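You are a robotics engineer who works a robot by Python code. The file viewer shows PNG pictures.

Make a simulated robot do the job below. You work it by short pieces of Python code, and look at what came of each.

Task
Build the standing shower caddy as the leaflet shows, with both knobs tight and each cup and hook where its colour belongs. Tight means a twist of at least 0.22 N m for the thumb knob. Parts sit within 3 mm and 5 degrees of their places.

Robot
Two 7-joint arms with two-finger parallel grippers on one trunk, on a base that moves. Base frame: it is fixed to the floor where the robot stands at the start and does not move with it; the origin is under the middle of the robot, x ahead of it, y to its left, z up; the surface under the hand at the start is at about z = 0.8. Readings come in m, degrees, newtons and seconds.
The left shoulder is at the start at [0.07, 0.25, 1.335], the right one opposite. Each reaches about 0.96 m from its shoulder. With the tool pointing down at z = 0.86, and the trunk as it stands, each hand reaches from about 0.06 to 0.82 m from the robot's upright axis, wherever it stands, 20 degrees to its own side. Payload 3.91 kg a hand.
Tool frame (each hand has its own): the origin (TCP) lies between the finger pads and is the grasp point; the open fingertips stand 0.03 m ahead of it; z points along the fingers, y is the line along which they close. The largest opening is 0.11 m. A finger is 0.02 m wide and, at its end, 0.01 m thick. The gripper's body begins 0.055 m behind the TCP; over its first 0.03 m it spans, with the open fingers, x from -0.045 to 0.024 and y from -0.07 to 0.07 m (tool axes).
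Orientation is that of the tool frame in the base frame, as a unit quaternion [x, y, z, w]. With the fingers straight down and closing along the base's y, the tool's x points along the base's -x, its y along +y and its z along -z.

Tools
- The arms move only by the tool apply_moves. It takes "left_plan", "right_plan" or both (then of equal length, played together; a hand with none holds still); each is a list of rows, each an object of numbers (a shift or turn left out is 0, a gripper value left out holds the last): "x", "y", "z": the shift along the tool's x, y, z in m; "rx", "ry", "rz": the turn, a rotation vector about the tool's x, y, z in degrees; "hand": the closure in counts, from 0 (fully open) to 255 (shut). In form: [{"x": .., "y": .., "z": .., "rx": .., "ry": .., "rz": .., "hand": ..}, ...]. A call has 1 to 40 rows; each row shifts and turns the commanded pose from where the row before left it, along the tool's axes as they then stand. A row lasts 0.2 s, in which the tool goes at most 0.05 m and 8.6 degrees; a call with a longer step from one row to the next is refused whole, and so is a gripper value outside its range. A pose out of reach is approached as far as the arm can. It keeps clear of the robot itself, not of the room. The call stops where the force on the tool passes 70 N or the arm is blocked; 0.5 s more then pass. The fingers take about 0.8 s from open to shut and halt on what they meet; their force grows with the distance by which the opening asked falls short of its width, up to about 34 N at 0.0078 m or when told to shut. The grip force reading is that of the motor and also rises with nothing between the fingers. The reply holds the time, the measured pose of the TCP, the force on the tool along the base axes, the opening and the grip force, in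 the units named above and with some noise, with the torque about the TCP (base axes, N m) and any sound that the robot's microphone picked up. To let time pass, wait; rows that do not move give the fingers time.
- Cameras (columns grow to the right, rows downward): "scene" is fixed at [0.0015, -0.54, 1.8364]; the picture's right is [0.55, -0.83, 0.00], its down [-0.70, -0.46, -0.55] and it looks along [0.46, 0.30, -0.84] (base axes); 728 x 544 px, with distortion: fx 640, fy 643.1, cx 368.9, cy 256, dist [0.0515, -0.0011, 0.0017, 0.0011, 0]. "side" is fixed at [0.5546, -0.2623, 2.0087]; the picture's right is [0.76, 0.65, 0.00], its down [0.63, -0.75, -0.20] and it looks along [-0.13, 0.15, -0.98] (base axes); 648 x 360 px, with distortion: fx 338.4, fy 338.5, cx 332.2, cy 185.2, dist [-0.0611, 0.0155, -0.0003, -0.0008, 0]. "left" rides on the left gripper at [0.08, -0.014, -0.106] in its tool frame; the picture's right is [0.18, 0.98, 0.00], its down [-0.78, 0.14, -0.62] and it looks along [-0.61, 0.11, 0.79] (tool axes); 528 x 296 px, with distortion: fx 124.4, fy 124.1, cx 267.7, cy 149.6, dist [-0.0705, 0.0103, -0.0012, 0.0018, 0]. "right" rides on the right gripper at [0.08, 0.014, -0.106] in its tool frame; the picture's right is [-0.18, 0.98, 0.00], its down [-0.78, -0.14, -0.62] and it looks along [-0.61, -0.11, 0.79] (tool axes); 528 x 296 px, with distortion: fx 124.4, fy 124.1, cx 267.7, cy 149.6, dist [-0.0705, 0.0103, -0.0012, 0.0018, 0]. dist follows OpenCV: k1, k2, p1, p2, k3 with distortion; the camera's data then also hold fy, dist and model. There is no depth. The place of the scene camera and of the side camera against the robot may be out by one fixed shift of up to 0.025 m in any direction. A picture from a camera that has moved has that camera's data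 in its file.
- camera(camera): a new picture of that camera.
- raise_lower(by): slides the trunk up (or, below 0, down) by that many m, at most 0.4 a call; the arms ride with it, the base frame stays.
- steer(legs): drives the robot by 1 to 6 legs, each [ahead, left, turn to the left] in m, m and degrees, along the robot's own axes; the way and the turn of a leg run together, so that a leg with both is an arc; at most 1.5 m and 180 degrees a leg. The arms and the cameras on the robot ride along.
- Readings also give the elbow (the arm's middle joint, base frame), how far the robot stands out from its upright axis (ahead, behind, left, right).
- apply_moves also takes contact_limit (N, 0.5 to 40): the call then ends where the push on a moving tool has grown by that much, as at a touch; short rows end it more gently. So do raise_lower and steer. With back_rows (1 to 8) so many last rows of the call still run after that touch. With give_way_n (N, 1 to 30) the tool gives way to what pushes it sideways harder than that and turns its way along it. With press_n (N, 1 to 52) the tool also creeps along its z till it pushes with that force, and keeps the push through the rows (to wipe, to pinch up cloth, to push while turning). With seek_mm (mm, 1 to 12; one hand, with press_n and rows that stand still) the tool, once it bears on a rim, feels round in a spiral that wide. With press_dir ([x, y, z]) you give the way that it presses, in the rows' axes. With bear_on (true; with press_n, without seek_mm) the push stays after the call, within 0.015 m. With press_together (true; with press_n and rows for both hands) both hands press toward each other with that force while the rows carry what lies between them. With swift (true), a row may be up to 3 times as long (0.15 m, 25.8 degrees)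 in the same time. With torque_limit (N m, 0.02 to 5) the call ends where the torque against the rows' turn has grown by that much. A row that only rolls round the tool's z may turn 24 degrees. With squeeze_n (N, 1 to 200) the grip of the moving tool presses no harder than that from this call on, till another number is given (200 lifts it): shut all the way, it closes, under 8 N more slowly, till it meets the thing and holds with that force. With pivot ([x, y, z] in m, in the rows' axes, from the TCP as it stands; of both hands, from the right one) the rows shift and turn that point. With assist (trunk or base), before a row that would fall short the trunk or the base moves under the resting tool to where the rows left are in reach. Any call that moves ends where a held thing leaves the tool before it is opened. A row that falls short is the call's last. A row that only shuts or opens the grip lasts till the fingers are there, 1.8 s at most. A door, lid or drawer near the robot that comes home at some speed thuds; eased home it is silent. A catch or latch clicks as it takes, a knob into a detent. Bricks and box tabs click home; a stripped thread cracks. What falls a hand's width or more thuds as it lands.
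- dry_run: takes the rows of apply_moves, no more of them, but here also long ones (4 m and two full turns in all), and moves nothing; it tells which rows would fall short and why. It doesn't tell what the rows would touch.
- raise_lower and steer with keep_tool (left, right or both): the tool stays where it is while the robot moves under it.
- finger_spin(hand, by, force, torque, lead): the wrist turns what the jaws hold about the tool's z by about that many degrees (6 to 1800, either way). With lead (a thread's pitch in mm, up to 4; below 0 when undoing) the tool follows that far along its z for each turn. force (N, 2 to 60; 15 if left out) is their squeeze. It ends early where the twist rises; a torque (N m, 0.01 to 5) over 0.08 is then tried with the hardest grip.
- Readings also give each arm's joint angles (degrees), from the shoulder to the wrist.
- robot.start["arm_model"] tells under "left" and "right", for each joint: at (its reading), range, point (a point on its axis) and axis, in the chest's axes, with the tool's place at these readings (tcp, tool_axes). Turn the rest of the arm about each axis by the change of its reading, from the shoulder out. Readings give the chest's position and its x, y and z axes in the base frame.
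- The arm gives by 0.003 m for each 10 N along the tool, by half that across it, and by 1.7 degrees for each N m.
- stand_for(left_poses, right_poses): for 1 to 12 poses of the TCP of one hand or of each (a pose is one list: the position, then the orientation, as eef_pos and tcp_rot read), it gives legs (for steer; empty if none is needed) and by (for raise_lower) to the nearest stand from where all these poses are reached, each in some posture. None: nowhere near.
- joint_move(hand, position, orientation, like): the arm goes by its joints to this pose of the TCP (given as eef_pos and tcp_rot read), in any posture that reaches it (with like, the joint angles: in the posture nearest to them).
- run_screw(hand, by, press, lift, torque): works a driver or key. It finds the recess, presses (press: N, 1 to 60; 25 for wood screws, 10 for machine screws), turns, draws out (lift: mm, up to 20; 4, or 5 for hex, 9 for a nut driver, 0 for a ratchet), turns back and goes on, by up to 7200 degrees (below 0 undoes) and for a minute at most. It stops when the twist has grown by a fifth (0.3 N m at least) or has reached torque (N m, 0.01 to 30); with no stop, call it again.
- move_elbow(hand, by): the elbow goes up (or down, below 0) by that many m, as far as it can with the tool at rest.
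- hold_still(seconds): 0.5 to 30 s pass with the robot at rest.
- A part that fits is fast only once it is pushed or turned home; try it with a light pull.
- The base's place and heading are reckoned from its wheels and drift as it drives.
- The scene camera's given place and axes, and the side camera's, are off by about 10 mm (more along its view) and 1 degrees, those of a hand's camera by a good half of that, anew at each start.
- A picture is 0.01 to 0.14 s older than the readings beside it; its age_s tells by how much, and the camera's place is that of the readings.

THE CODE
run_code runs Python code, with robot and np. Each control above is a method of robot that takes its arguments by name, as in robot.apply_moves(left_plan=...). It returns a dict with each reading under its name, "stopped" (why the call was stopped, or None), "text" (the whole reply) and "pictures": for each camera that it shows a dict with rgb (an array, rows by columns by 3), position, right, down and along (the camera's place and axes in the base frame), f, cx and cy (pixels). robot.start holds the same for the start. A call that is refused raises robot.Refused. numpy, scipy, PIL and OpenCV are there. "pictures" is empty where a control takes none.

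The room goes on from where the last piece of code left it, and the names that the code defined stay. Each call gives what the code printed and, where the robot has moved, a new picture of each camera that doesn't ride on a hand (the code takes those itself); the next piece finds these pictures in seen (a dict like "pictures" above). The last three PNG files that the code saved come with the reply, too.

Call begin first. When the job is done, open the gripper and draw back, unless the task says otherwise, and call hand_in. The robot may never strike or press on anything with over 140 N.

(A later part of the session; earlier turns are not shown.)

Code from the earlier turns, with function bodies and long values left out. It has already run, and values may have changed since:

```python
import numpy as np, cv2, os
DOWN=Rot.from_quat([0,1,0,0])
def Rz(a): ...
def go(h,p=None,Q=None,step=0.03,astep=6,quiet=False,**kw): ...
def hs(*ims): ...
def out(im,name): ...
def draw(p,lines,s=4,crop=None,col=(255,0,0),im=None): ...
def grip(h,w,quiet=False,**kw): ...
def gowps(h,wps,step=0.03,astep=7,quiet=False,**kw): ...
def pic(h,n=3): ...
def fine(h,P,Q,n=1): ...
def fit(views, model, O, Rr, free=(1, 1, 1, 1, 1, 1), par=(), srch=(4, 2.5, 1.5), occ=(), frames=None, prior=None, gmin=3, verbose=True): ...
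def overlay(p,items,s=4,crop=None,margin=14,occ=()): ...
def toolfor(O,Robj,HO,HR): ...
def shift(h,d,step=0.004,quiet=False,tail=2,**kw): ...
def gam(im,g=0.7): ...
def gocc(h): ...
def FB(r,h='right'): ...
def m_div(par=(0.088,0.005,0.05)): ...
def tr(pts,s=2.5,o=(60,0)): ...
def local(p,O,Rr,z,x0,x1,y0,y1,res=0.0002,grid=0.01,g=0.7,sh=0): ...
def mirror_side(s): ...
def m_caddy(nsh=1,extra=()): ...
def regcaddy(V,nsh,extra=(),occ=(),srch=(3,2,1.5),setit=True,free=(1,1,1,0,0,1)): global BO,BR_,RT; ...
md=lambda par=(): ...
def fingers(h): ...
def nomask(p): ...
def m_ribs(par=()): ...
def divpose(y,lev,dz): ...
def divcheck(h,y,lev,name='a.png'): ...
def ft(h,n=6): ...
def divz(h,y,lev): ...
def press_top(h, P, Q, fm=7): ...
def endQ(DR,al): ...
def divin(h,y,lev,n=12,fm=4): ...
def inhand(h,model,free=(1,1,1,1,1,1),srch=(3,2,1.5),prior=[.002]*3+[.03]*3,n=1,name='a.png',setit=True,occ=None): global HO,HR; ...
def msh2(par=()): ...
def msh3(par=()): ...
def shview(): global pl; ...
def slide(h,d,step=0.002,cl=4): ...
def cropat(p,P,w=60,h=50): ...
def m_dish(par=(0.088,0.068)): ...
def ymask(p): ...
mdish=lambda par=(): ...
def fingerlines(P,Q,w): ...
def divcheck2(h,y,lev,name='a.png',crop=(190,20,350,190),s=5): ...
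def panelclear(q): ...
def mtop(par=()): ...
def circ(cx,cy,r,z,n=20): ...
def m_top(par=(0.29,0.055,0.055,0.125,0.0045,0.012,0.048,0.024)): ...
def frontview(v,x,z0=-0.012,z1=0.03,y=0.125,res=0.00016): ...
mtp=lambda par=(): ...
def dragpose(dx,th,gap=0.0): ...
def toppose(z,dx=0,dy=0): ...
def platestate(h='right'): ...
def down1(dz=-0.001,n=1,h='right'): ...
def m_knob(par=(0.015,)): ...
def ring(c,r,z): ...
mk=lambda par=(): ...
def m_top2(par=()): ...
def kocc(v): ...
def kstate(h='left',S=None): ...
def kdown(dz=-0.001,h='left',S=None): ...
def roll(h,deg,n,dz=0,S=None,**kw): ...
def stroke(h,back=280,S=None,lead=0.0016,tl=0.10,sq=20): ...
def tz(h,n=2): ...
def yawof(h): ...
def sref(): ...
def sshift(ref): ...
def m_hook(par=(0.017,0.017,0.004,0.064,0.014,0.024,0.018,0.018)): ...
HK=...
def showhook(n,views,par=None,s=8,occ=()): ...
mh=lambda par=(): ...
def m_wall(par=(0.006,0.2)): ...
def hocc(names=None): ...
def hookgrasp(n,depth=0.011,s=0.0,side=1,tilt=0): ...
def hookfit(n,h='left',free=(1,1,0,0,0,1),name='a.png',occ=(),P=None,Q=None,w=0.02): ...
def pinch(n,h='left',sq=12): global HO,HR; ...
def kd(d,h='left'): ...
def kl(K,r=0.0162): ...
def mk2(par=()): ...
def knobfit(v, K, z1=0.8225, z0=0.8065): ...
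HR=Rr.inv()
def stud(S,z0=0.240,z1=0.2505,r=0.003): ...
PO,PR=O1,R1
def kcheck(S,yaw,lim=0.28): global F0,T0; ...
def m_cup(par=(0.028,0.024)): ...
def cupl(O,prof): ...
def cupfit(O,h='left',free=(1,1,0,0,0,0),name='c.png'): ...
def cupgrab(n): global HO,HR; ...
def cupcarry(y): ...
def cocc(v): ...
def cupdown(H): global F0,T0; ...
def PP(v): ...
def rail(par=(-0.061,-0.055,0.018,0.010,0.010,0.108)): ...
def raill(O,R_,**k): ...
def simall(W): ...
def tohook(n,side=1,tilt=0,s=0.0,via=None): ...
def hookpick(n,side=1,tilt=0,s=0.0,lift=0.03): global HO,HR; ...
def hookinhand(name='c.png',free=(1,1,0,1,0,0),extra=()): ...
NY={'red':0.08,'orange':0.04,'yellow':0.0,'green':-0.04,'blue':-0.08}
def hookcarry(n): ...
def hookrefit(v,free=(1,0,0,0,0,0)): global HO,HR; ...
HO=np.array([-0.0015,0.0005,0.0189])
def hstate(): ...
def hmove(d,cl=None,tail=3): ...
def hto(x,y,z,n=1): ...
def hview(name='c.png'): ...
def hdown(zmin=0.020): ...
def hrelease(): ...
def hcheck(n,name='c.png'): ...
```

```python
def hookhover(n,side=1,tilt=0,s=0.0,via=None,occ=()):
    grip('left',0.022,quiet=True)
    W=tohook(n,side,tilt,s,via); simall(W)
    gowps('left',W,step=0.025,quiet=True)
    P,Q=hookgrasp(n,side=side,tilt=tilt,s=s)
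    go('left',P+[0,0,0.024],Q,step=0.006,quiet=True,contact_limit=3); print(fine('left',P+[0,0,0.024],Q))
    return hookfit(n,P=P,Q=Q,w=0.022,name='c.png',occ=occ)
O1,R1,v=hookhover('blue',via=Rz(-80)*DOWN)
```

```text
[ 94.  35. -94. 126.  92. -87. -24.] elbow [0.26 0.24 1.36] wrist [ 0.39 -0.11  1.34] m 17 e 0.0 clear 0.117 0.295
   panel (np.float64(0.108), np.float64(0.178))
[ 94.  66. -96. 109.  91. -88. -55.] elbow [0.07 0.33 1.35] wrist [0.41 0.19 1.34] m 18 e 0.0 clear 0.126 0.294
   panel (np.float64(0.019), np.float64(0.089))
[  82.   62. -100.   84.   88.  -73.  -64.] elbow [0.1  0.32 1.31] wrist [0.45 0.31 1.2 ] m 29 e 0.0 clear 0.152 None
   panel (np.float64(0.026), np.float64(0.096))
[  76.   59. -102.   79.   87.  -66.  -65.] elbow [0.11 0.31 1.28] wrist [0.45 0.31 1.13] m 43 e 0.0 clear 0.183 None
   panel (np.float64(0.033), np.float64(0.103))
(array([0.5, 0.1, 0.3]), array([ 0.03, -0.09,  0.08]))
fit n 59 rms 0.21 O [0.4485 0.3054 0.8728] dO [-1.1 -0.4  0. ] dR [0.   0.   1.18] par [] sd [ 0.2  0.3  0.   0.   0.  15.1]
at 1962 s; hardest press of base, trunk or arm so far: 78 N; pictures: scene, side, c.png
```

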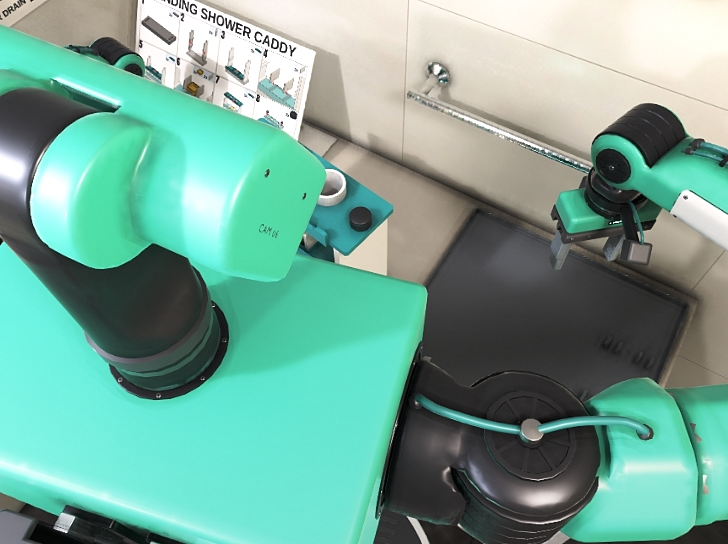

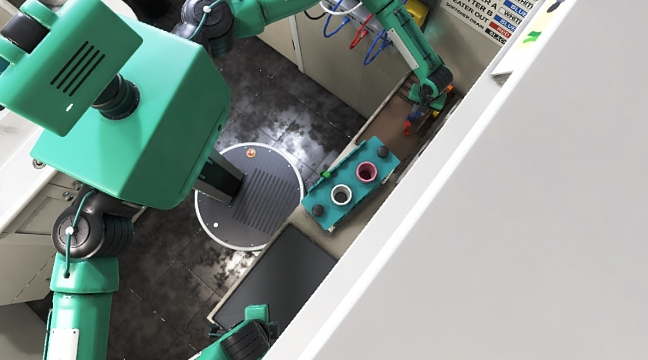

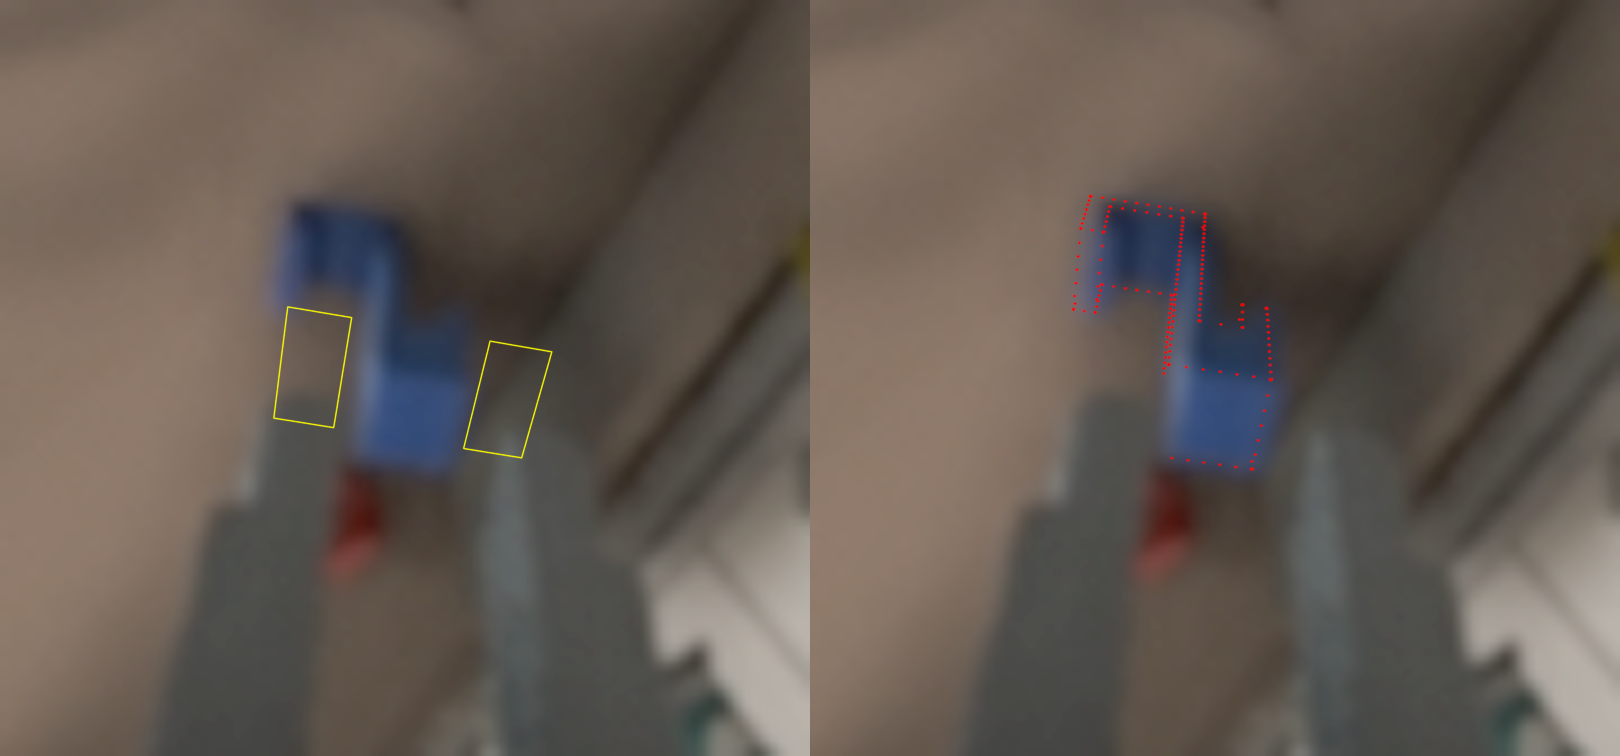

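```python
O,R_=HK['blue']; HK['blue']=(O+R_.apply([-0.0002,-0.001,0]),Rz(21))
ok=hookpick('blue'); print(ok)
assert ok
W=hookcarry('blue'); simall(W)
gowps('left',W,step=0.025)
P,Q=toolfor(PP((-0.080,NY['blue'],0.052)),PR,HO,HR); go('left',P,Q,step=0.01,quiet=True,contact_limit=3)
v=hookinhand()
Oh=hookrefit(v,(1,1,0,0,0,0))[0]; hookrefit(v,(1,1,1,0,1,0))
```

```text
left t 1965.3 p [0.4497 0.3059 0.8917] z [-0.003  0.002 -1.   ] x [-0.357  0.934  0.003] F [0.1, -0.4, 0.4] T [-0.02, 0.01, 0.0] w 0.0223 g 0.0 stop: None
(array([-0. ,  0.3, -0.1]), array([ 0.01, -0.05, -0.04]))
left t 1967.0 p [0.4482 0.3045 0.8926] z [ 0.001  0.004 -1.   ] x [-0.355  0.935  0.004] F [-0.3, -0.8, 0.8] T [-0.01, -0.02, -0.02] w 0.0145 g 10.1 stop: None
[-0.0003  0.      0.019 ]
left t 1969.6 p [0.45   0.3051 0.9213] z [ 0.001  0.004 -1.   ] x [-0.355  0.935  0.004] F [0.6, 0.1, -0.2] T [0.01, 0.02, 0.0] w 0.0145 g 10.4 stop: None
True
[ 79.  61. -99.  83.  87. -70. -63.] elbow [0.1  0.32 1.3 ] wrist [0.45 0.3  1.18] m 45 e 0.0 clear 0.178 None
   panel (np.float64(0.027), np.float64(0.097))
[ 94.  70. -94. 110.  91. -89. -74.] elbow [0.04 0.33 1.35] wrist [0.39 0.21 1.35] m 26 e 0.0 clear 0.158 None
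   panel (np.float64(0.014), np.float64(0.084))
[ 94.  31. -93. 132.  92. -88. -13.] elbow [0.28 0.22 1.36] wrist [ 0.35 -0.15  1.35] m 12 e 0.0 clear 0.137 0.328
   panel (np.float64(0.126), np.float64(0.196))
left t 1977.4 p [ 0.3448 -0.1454  1.1577] z [ 0.004  0.004 -1.   ] x [0.113 0.994 0.004] F [0.2, -0.3, -0.9] T [0.01, 0.0, -0.01] w 0.0145 g 10.3 stop: None
fit n 59 rms 0.23 O [0.0012 0.0008 0.019 ] dO [1.5 0.8 0. ] dR [0. 0. 0.] par [] sd [0.2 0.1 0.  0.  0.  0. ]
fit n 63 rms 0.22 O [-0.0003  0.0008  0.0213] dO [-0.   0.8  2.3] dR [0.   0.58 0.  ] par [] sd [0.8 0.1 1.3 0.  7.7 0. ]
at 1979 s; hardest press of base, trunk or arm so far: 78 N; pictures: scene, side, c.png
```

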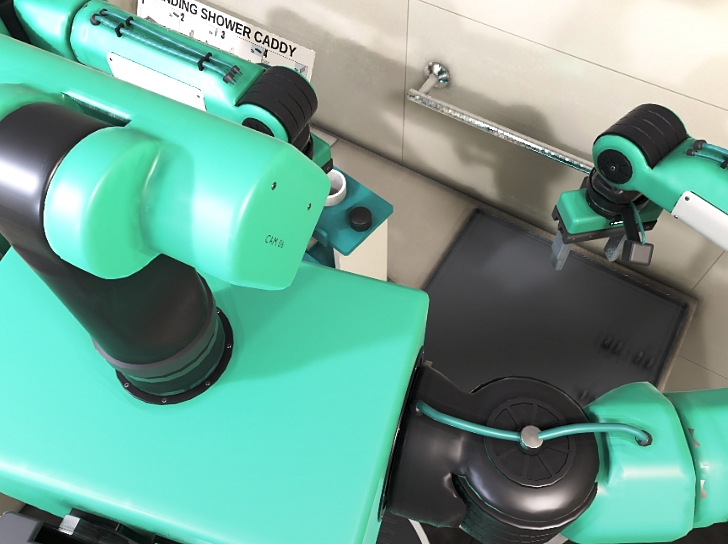

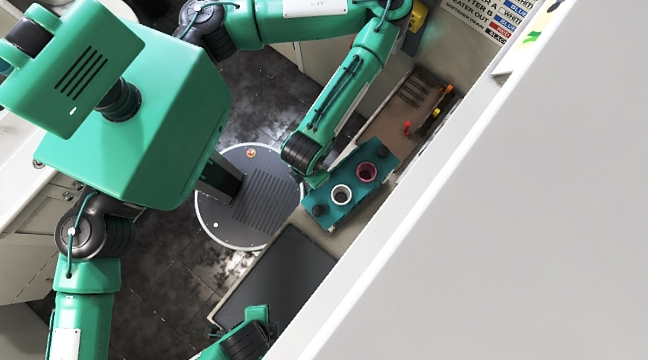

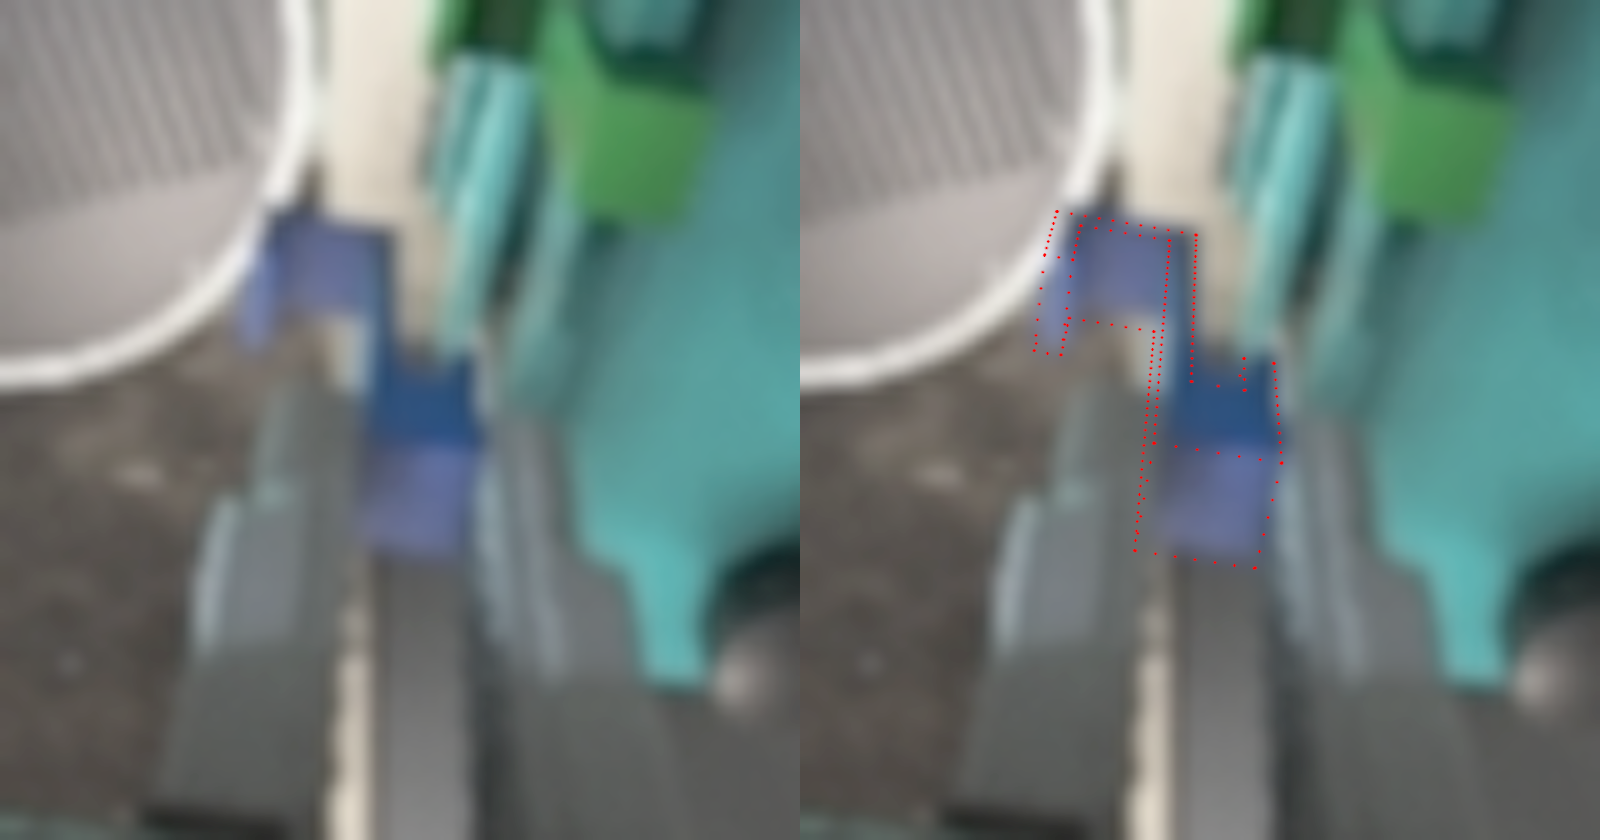

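```python
HO=np.array([0.0011,0.0005,0.0192])
F0,T0=ft('left',3)
hto(-0.0605,NY['blue'],0.047)
print(hto(-0.0576,NY['blue'],0.045,2))
hdown()
v=hview()
```

```text
(array([-0.2,  0.2,  0.2]), array([-0.21, -0.07, -0.11]))
[-57.9 -80.7  43.4] F [-0.  -0.3  0.1] T [ 0.    0.02 -0.04]  []
[-57.8 -80.4  41.3] F [-0.4  0.8 -0.4] T [-0.05  0.03 -0.03]  []
[-58.2 -80.3  41. ] F [ 0.3  1.2 -0.3] T [-0.01  0.03 -0.03]  []
[-58.1 -79.8  38.4] F [0.8 0.1 0.8] T [ 0.01  0.04 -0.07]  []
[-57.6 -80.5  35.7] F [-0.2  1.4  0.1] T [-0.01 -0.01 -0.02]  []
[-57.1 -80.8  33.7] F [0.8 0.6 0.6] T [-0.02  0.   -0.02]  []
[-57.5 -80.1  31.3] F [0.2 0.3 0.2] T [-0.03  0.05 -0.01]  []
[-57.8 -79.9  29.2] F [ 1.   0.1 -0.2] T [-0.01  0.02 -0.05]  []
[-56.6 -80.3  28.7] F [0.3 1.2 0.7] T [ 0.01  0.04 -0.  ]  []
[-57.9 -80.9  26.8] F [0.6 0.7 0.3] T [-0.    0.09 -0.01]  []
[-57.9 -81.2  26.7] F [-0.6  1.3  2.4] T [ 0.03  0.02 -0.03]  []
at 1996 s; hardest press of base, trunk or arm so far: 78 N; pictures: scene, side, c.png
```

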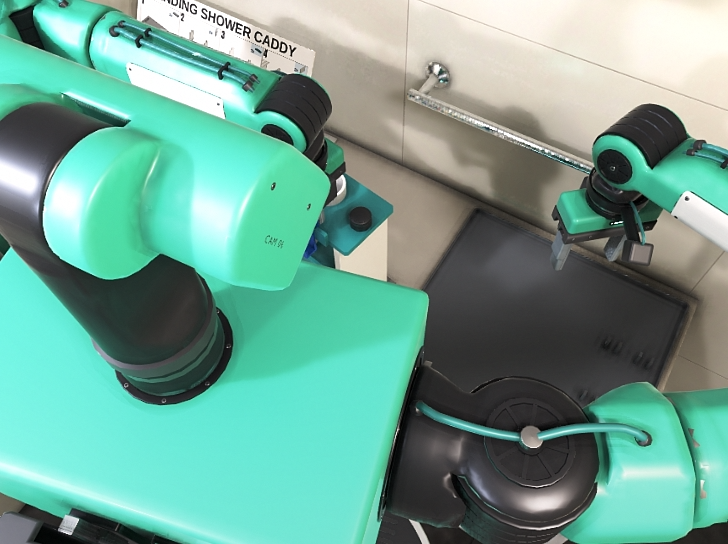

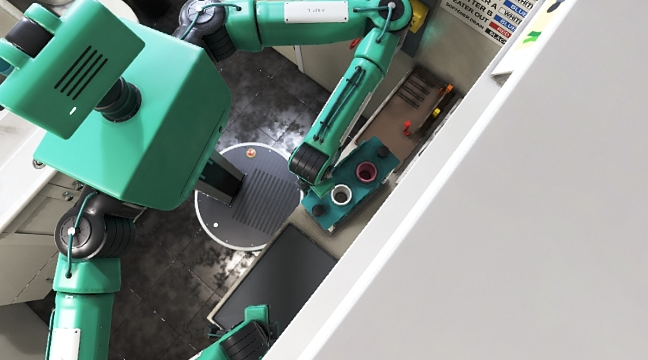

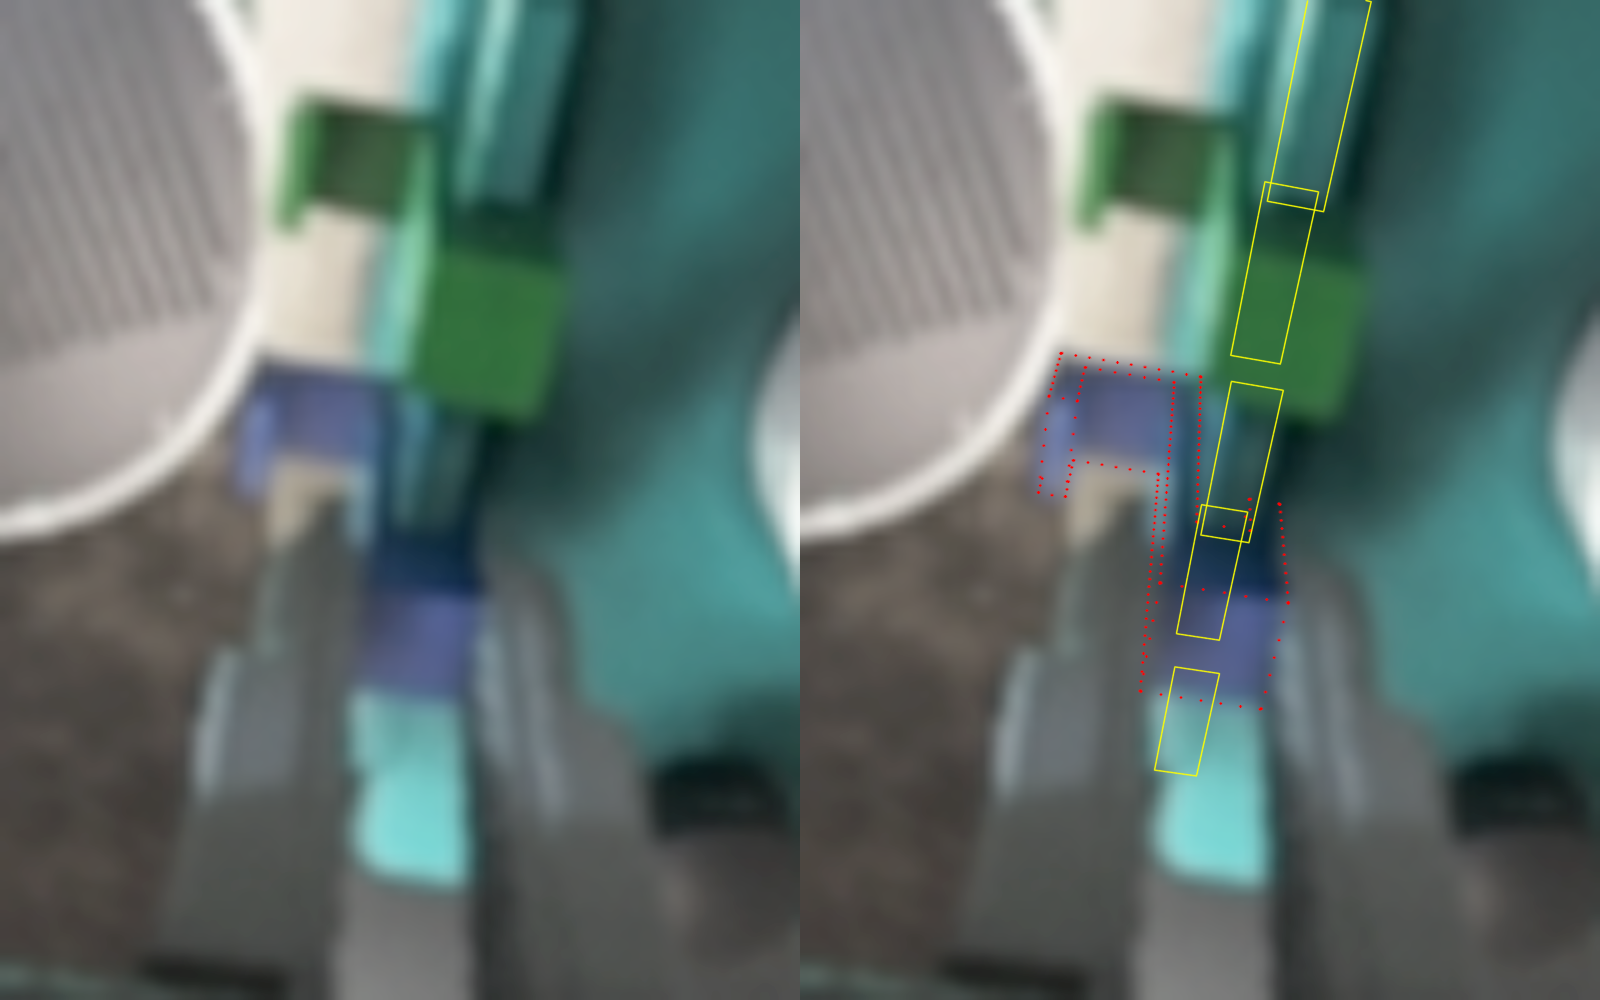

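```python
hmove([0,0.0005,0.0005])
hrelease(); hcheck('blue','d.png')
O1,R1,v=hookhover('red',via=Rz(0)*DOWN)
```

```text
[-57.2 -79.4  27.5] F [ 0.8 -0.3  0.5] T [-0.04  0.03 -0.01]  []
fit n 77 rms 0.27 O [ 0.3849 -0.1497  1.092 ] dO [1.1 0.  0. ] dR [0. 0. 0.] par [] sd [0.1 0.2 0.  0.  0.  0. ]
blue [-56.9 -79.9  27.7]
[ 94.  29. -93. 126.  92. -87. -17.] elbow [0.29 0.21 1.36] wrist [ 0.38 -0.15  1.34] m 17 e 0.0 clear 0.115 0.301
   panel (np.float64(0.137), np.float64(0.207))
[ 95.  66. -95. 109.  92. -89.  25.] elbow [0.07 0.33 1.35] wrist [0.41 0.19 1.34] m 18 e 0.0 clear 0.126 0.296
   panel (np.float64(0.018), np.float64(0.088))
[  83.   61. -100.   92.   86.  -74.   83.] elbow [0.1  0.32 1.3 ] wrist [0.45 0.25 1.2 ] m 28 e 0.0 clear 0.13 None
   panel (np.float64(0.026), np.float64(0.096))
[  77.   59. -102.   88.   84.  -67.   82.] elbow [0.11 0.31 1.28] wrist [0.45 0.25 1.13] m 42 e 0.0 clear 0.132 None
   panel (np.float64(0.032), np.float64(0.102))
(array([0.2, 0.4, 0.3]), array([-0.04, -0.18, -0.05]))
fit n 87 rms 0.16 O [0.4462 0.253  0.8723] dO [-0.9 -0.3  0. ] dR [0.   0.   1.39] par [] sd [ 0.1  0.3  0.   0.   0.  12.7]
at 2010 s; hardest press of base, trunk or arm so far: 78 N; pictures: scene, side, d.png, c.png
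```

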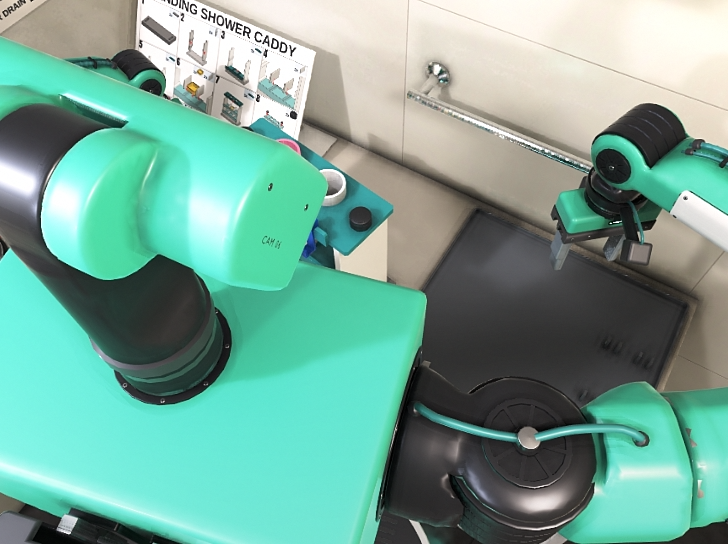

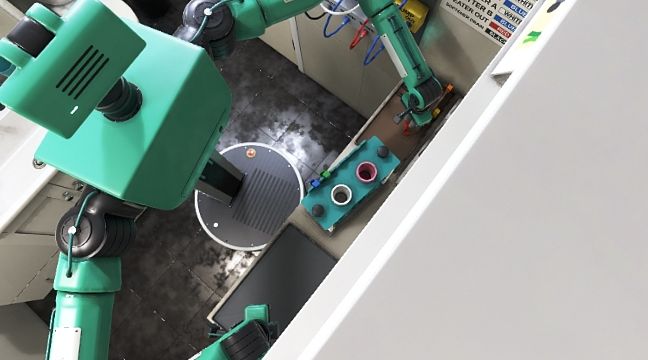

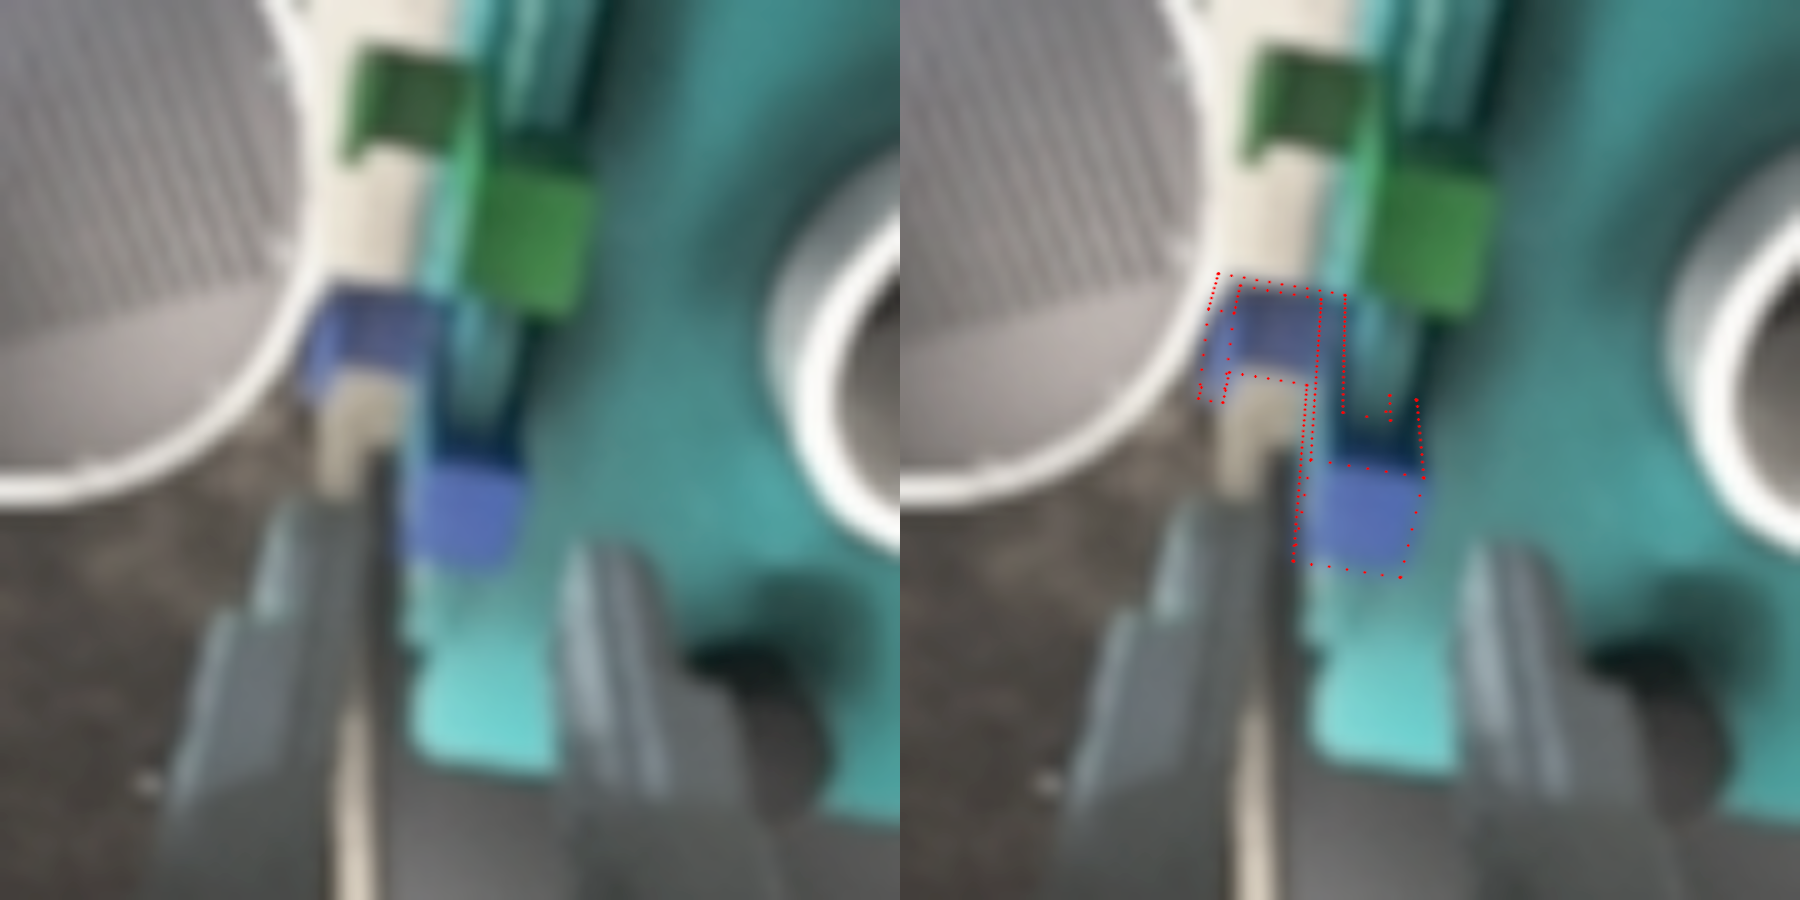

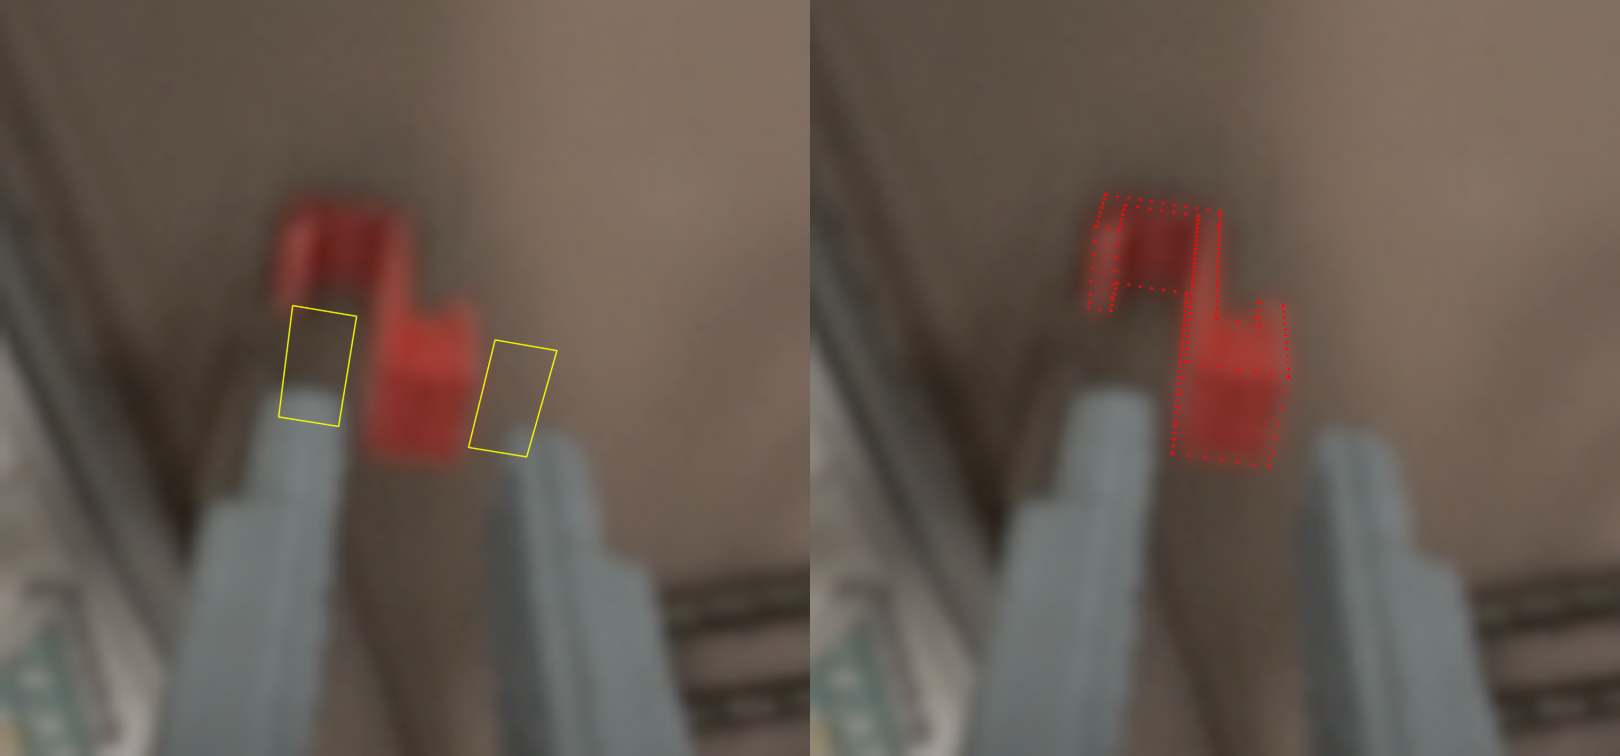

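```python
HK['red']=(0.6*O1+0.4*HK['red'][0],R1)
ok=hookpick('red'); print(ok)
assert ok
W=hookcarry('red'); simall(W)
gowps('left',W,step=0.025)
P,Q=toolfor(PP((-0.080,NY['red'],0.052)),PR,HO,HR); go('left',P,Q,step=0.01,quiet=True,contact_limit=3)
v=hookinhand()
Oh=hookrefit(v,(1,1,0,0,0,0))[0]; hookrefit(v,(1,1,1,0,1,0)); print(HR.as_matrix().round(3))
```

```text
left t 2013.2 p [0.4468 0.2523 0.8913] z [-0.    -0.003 -1.   ] x [-0.336 -0.942  0.003] F [0.2, 1.3, 0.0] T [0.01, 0.0, -0.03] w 0.0223 g 0.1 stop: None
(array([ 0.3, -0.2,  0.1]), array([-0.03, -0.03,  0.07]))
left t 2015.0 p [0.4467 0.2526 0.8915] z [ 0.003 -0.    -1.   ] x [-0.337 -0.941 -0.   ] F [-0.3, 0.1, 0.0] T [0.02, -0.01, 0.03] w 0.0145 g 9.4 stop: None
[-0.     0.     0.019]
left t 2017.6 p [0.4474 0.2523 0.9214] z [ 0.001 -0.002 -1.   ] x [-0.337 -0.941  0.001] F [-0.2, -0.4, -0.2] T [0.01, 0.01, -0.01] w 0.0145 g 10.1 stop: None
True
[  80.   60. -100.   91.   85.  -71.   84.] elbow [0.1  0.32 1.29] wrist [0.45 0.25 1.18] m 44 e 0.0 clear 0.129 None
   panel (np.float64(0.027), np.float64(0.097))
[ 97.  70. -96. 110.  93. -90. -74.] elbow [0.04 0.33 1.35] wrist [0.39 0.21 1.35] m 25 e 0.0 clear 0.128 None
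   panel (np.float64(0.014), np.float64(0.084))
[ 96.  55. -95. 128.  93. -88. -41.] elbow [0.14 0.31 1.36] wrist [0.37 0.01 1.35] m 16 e 0.0 clear 0.137 None
   panel (np.float64(0.037), np.float64(0.107))
left t 2026.9 p [0.3625 0.0125 1.1584] z [-0.003 -0.005 -1.   ] x [ 0.116  0.993 -0.006] F [-0.2, -0.7, 0.2] T [-0.03, 0.01, -0.04] w 0.0145 g 10.3 stop: None
fit n 65 rms 0.22 O [-0.0006  0.0004  0.019 ] dO [-0.6  0.4  0. ] dR [0. 0. 0.] par [] sd [0.2 0.1 0.  0.  0.  0. ]
fit n 62 rms 0.21 O [-0.0015  0.0006  0.0209] dO [-1.4  0.6  1.9] dR [ 0.   -0.15  0.  ] par [] sd [0.8 0.1 1.2 0.  8.2 0. ]
[[ 0.     1.    -0.003]
 [ 1.    -0.    -0.004]
 [-0.004 -0.003 -1.   ]]
at 2029 s; hardest press of base, trunk or arm so far: 78 N; pictures: scene, side, c.png
```

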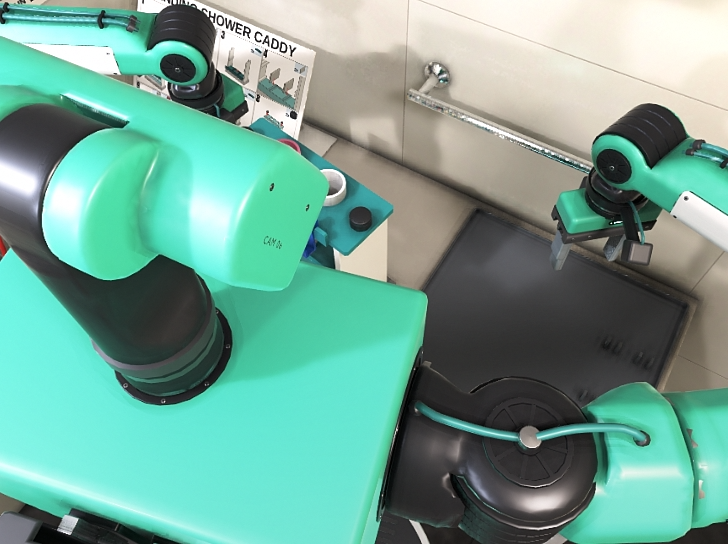

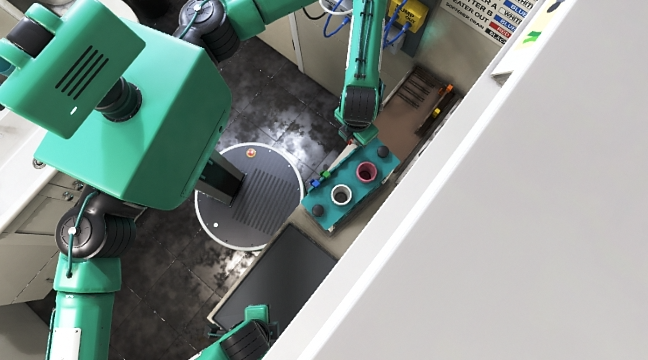

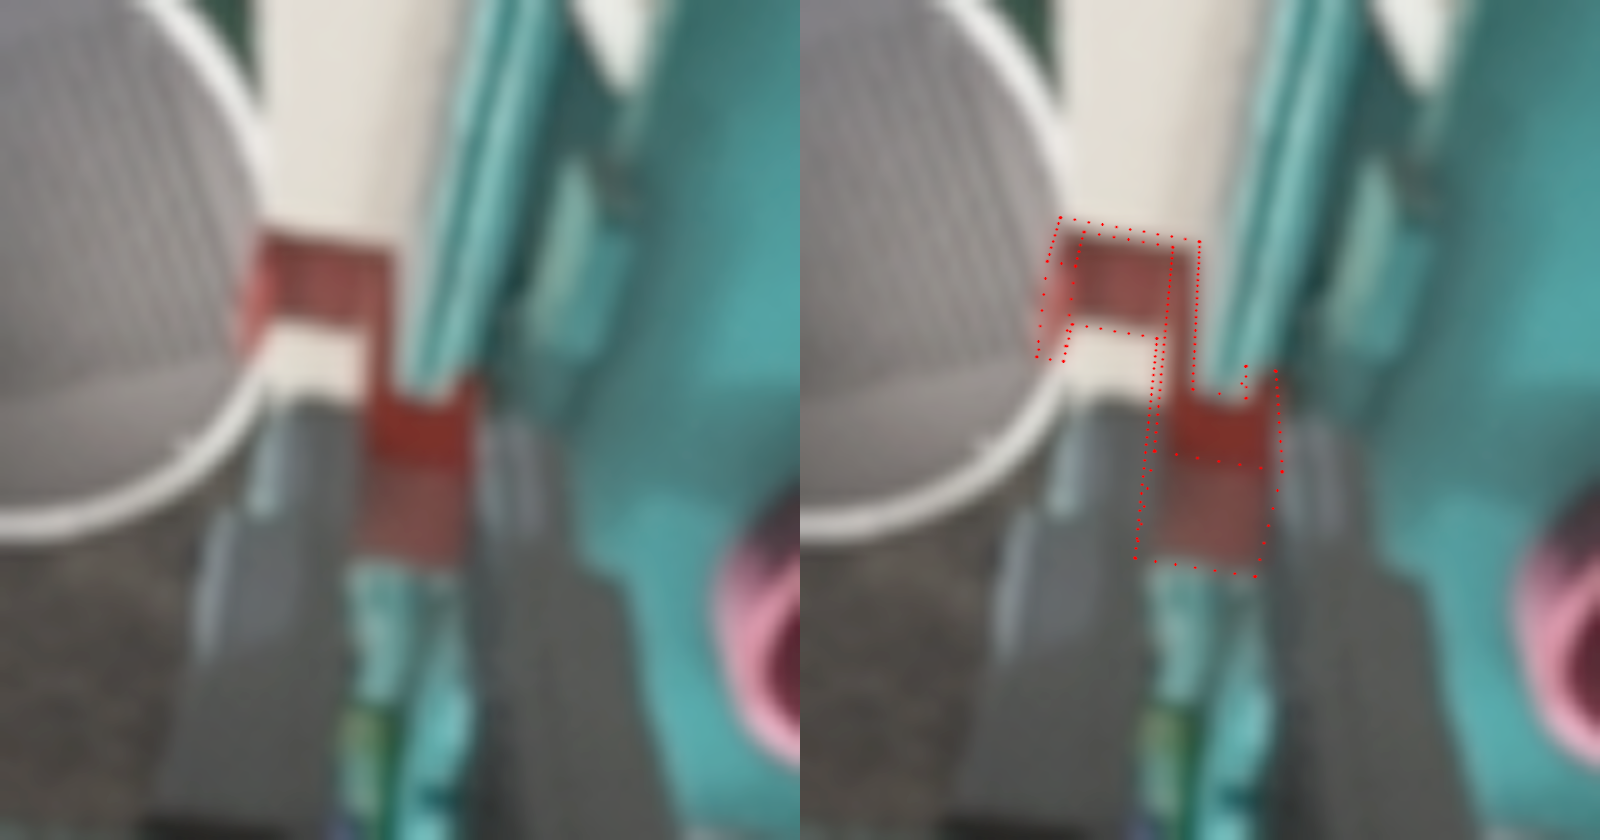

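```python
HO=np.array([-0.0005,0.0005,0.019])
F0,T0=ft('left',3)
hto(-0.0605,NY['red'],0.047)
print(hto(-0.0576,NY['red'],0.045,2))
hdown()
v=hview()
```

```text
(array([-0.1, -0.4, -0.1]), array([-0.02, -0.07,  0.2 ]))
[-58.4  79.8  42.5] F [-0.2 -1.1  0.5] T [ 0.03 -0.   -0.05]  []
[-58.2  79.8  41. ] F [ 0.  -0.2 -0.1] T [ 0.02 -0.02 -0.02]  []
[-58.5  78.6  38. ] F [ 0.4  0.7 -1.1] T [-0.01  0.03 -0.01]  []
[-58.5  80.3  35.8] F [ 0.3 -0.5 -0.9] T [ 0.    0.04 -0.02]  []
[-57.1  80.4  33.5] F [ 1.5 -0.2 -0.1] T [ 0.   -0.03 -0.  ]  []
[-57.3  78.9  32.4] F [ 3.7 -0.   0.4] T [ 0.03 -0.08 -0.04]  []
at 2041 s; hardest press of base, trunk or arm so far: 78 N; pictures: scene, side, c.png
```

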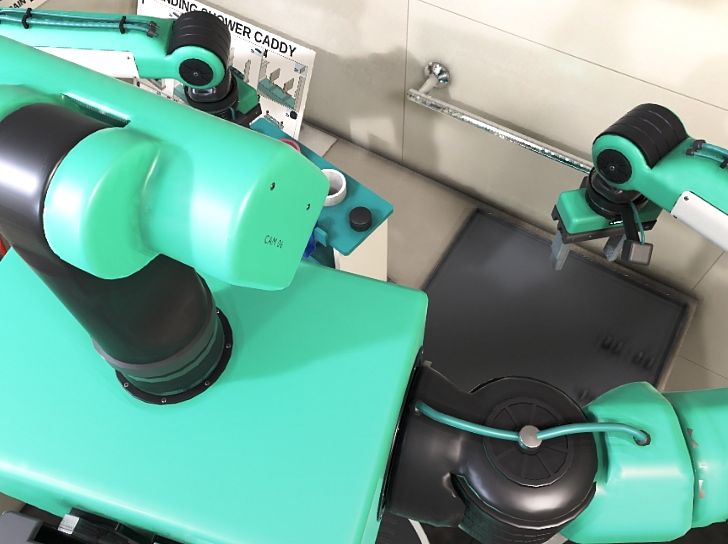

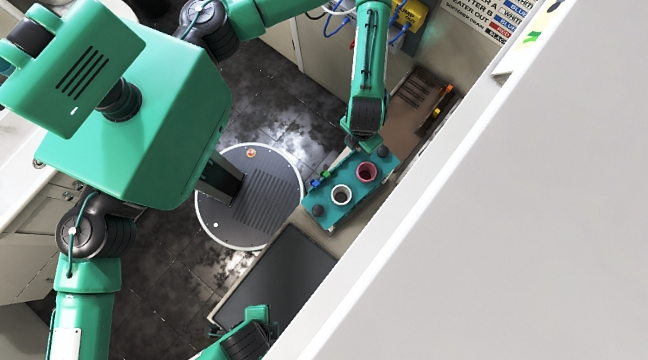

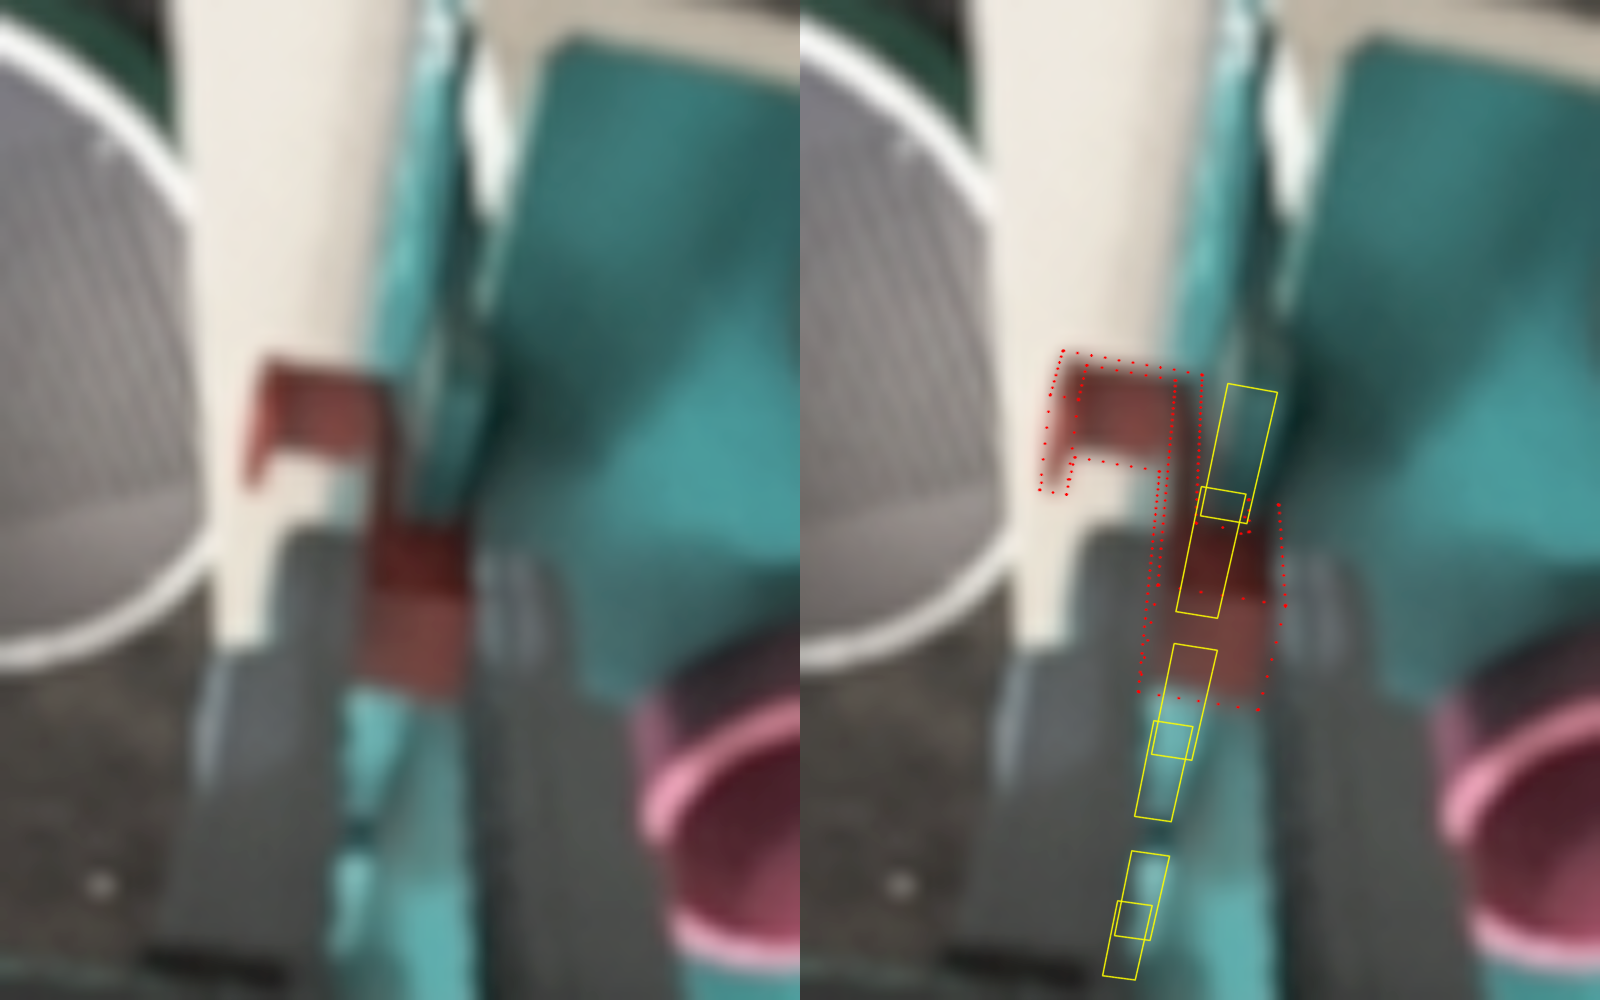

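```python
F,r=hmove([0.0013,0,0])
if F[0]>1.2: F,r=hmove([0.0008,0,0])
def hdown2(zmin=0.022):
    for i in range(30):
        z=hstate()[2]/1000
        F,r=hmove([0,0,-0.0015 if z>0.0305 else -0.001],cl=2.5)
        if F[2]>1.8 or r['stopped'] or z<zmin: break
        if np.hypot(*F[:2])>1.3: hmove([np.clip(F[0]*0.0004,-.001,.001),np.clip(F[1]*0.0004,-.001,.001),0])
hdown2()
v=hview()
```

```text
[-56.3  80.3  32.1] F [-0.2  0.2 -0.3] T [ 0.06 -0.01  0.01]  []
[-57.6  79.5  30.2] F [-0.6 -0.1  0.5] T [-0.01  0.04  0.01]  []
[-56.1  79.9  29.6] F [0.6 0.  0.4] T [-0.    0.01 -0.01]  []
[-56.1  80.   29.6] F [ 0.3 -0.6  0.3] T [ 0.03  0.01 -0.02]  []
left t 2046.2 p [0.4015 0.0108 1.1129] z [-0.004 -0.004 -1.   ] x [ 0.107  0.994 -0.004] F [0.4, 0.2, -0.4] T [0.03, -0.02, 0.0] w 0.0145 g 10.7 stop: stopped in row 3 (left hand): the force on the tool changed by as much as was asked; the commanded pose now lies on the row's line, as far along as the tool got
[-57.6  80.5  29.1] F [ 0.6  0.4 -0.3] T [ 0.04 -0.02 -0.01] stop []
at 2046 s; hardest press of base, trunk or arm so far: 78 N; pictures: scene, side, c.png
```

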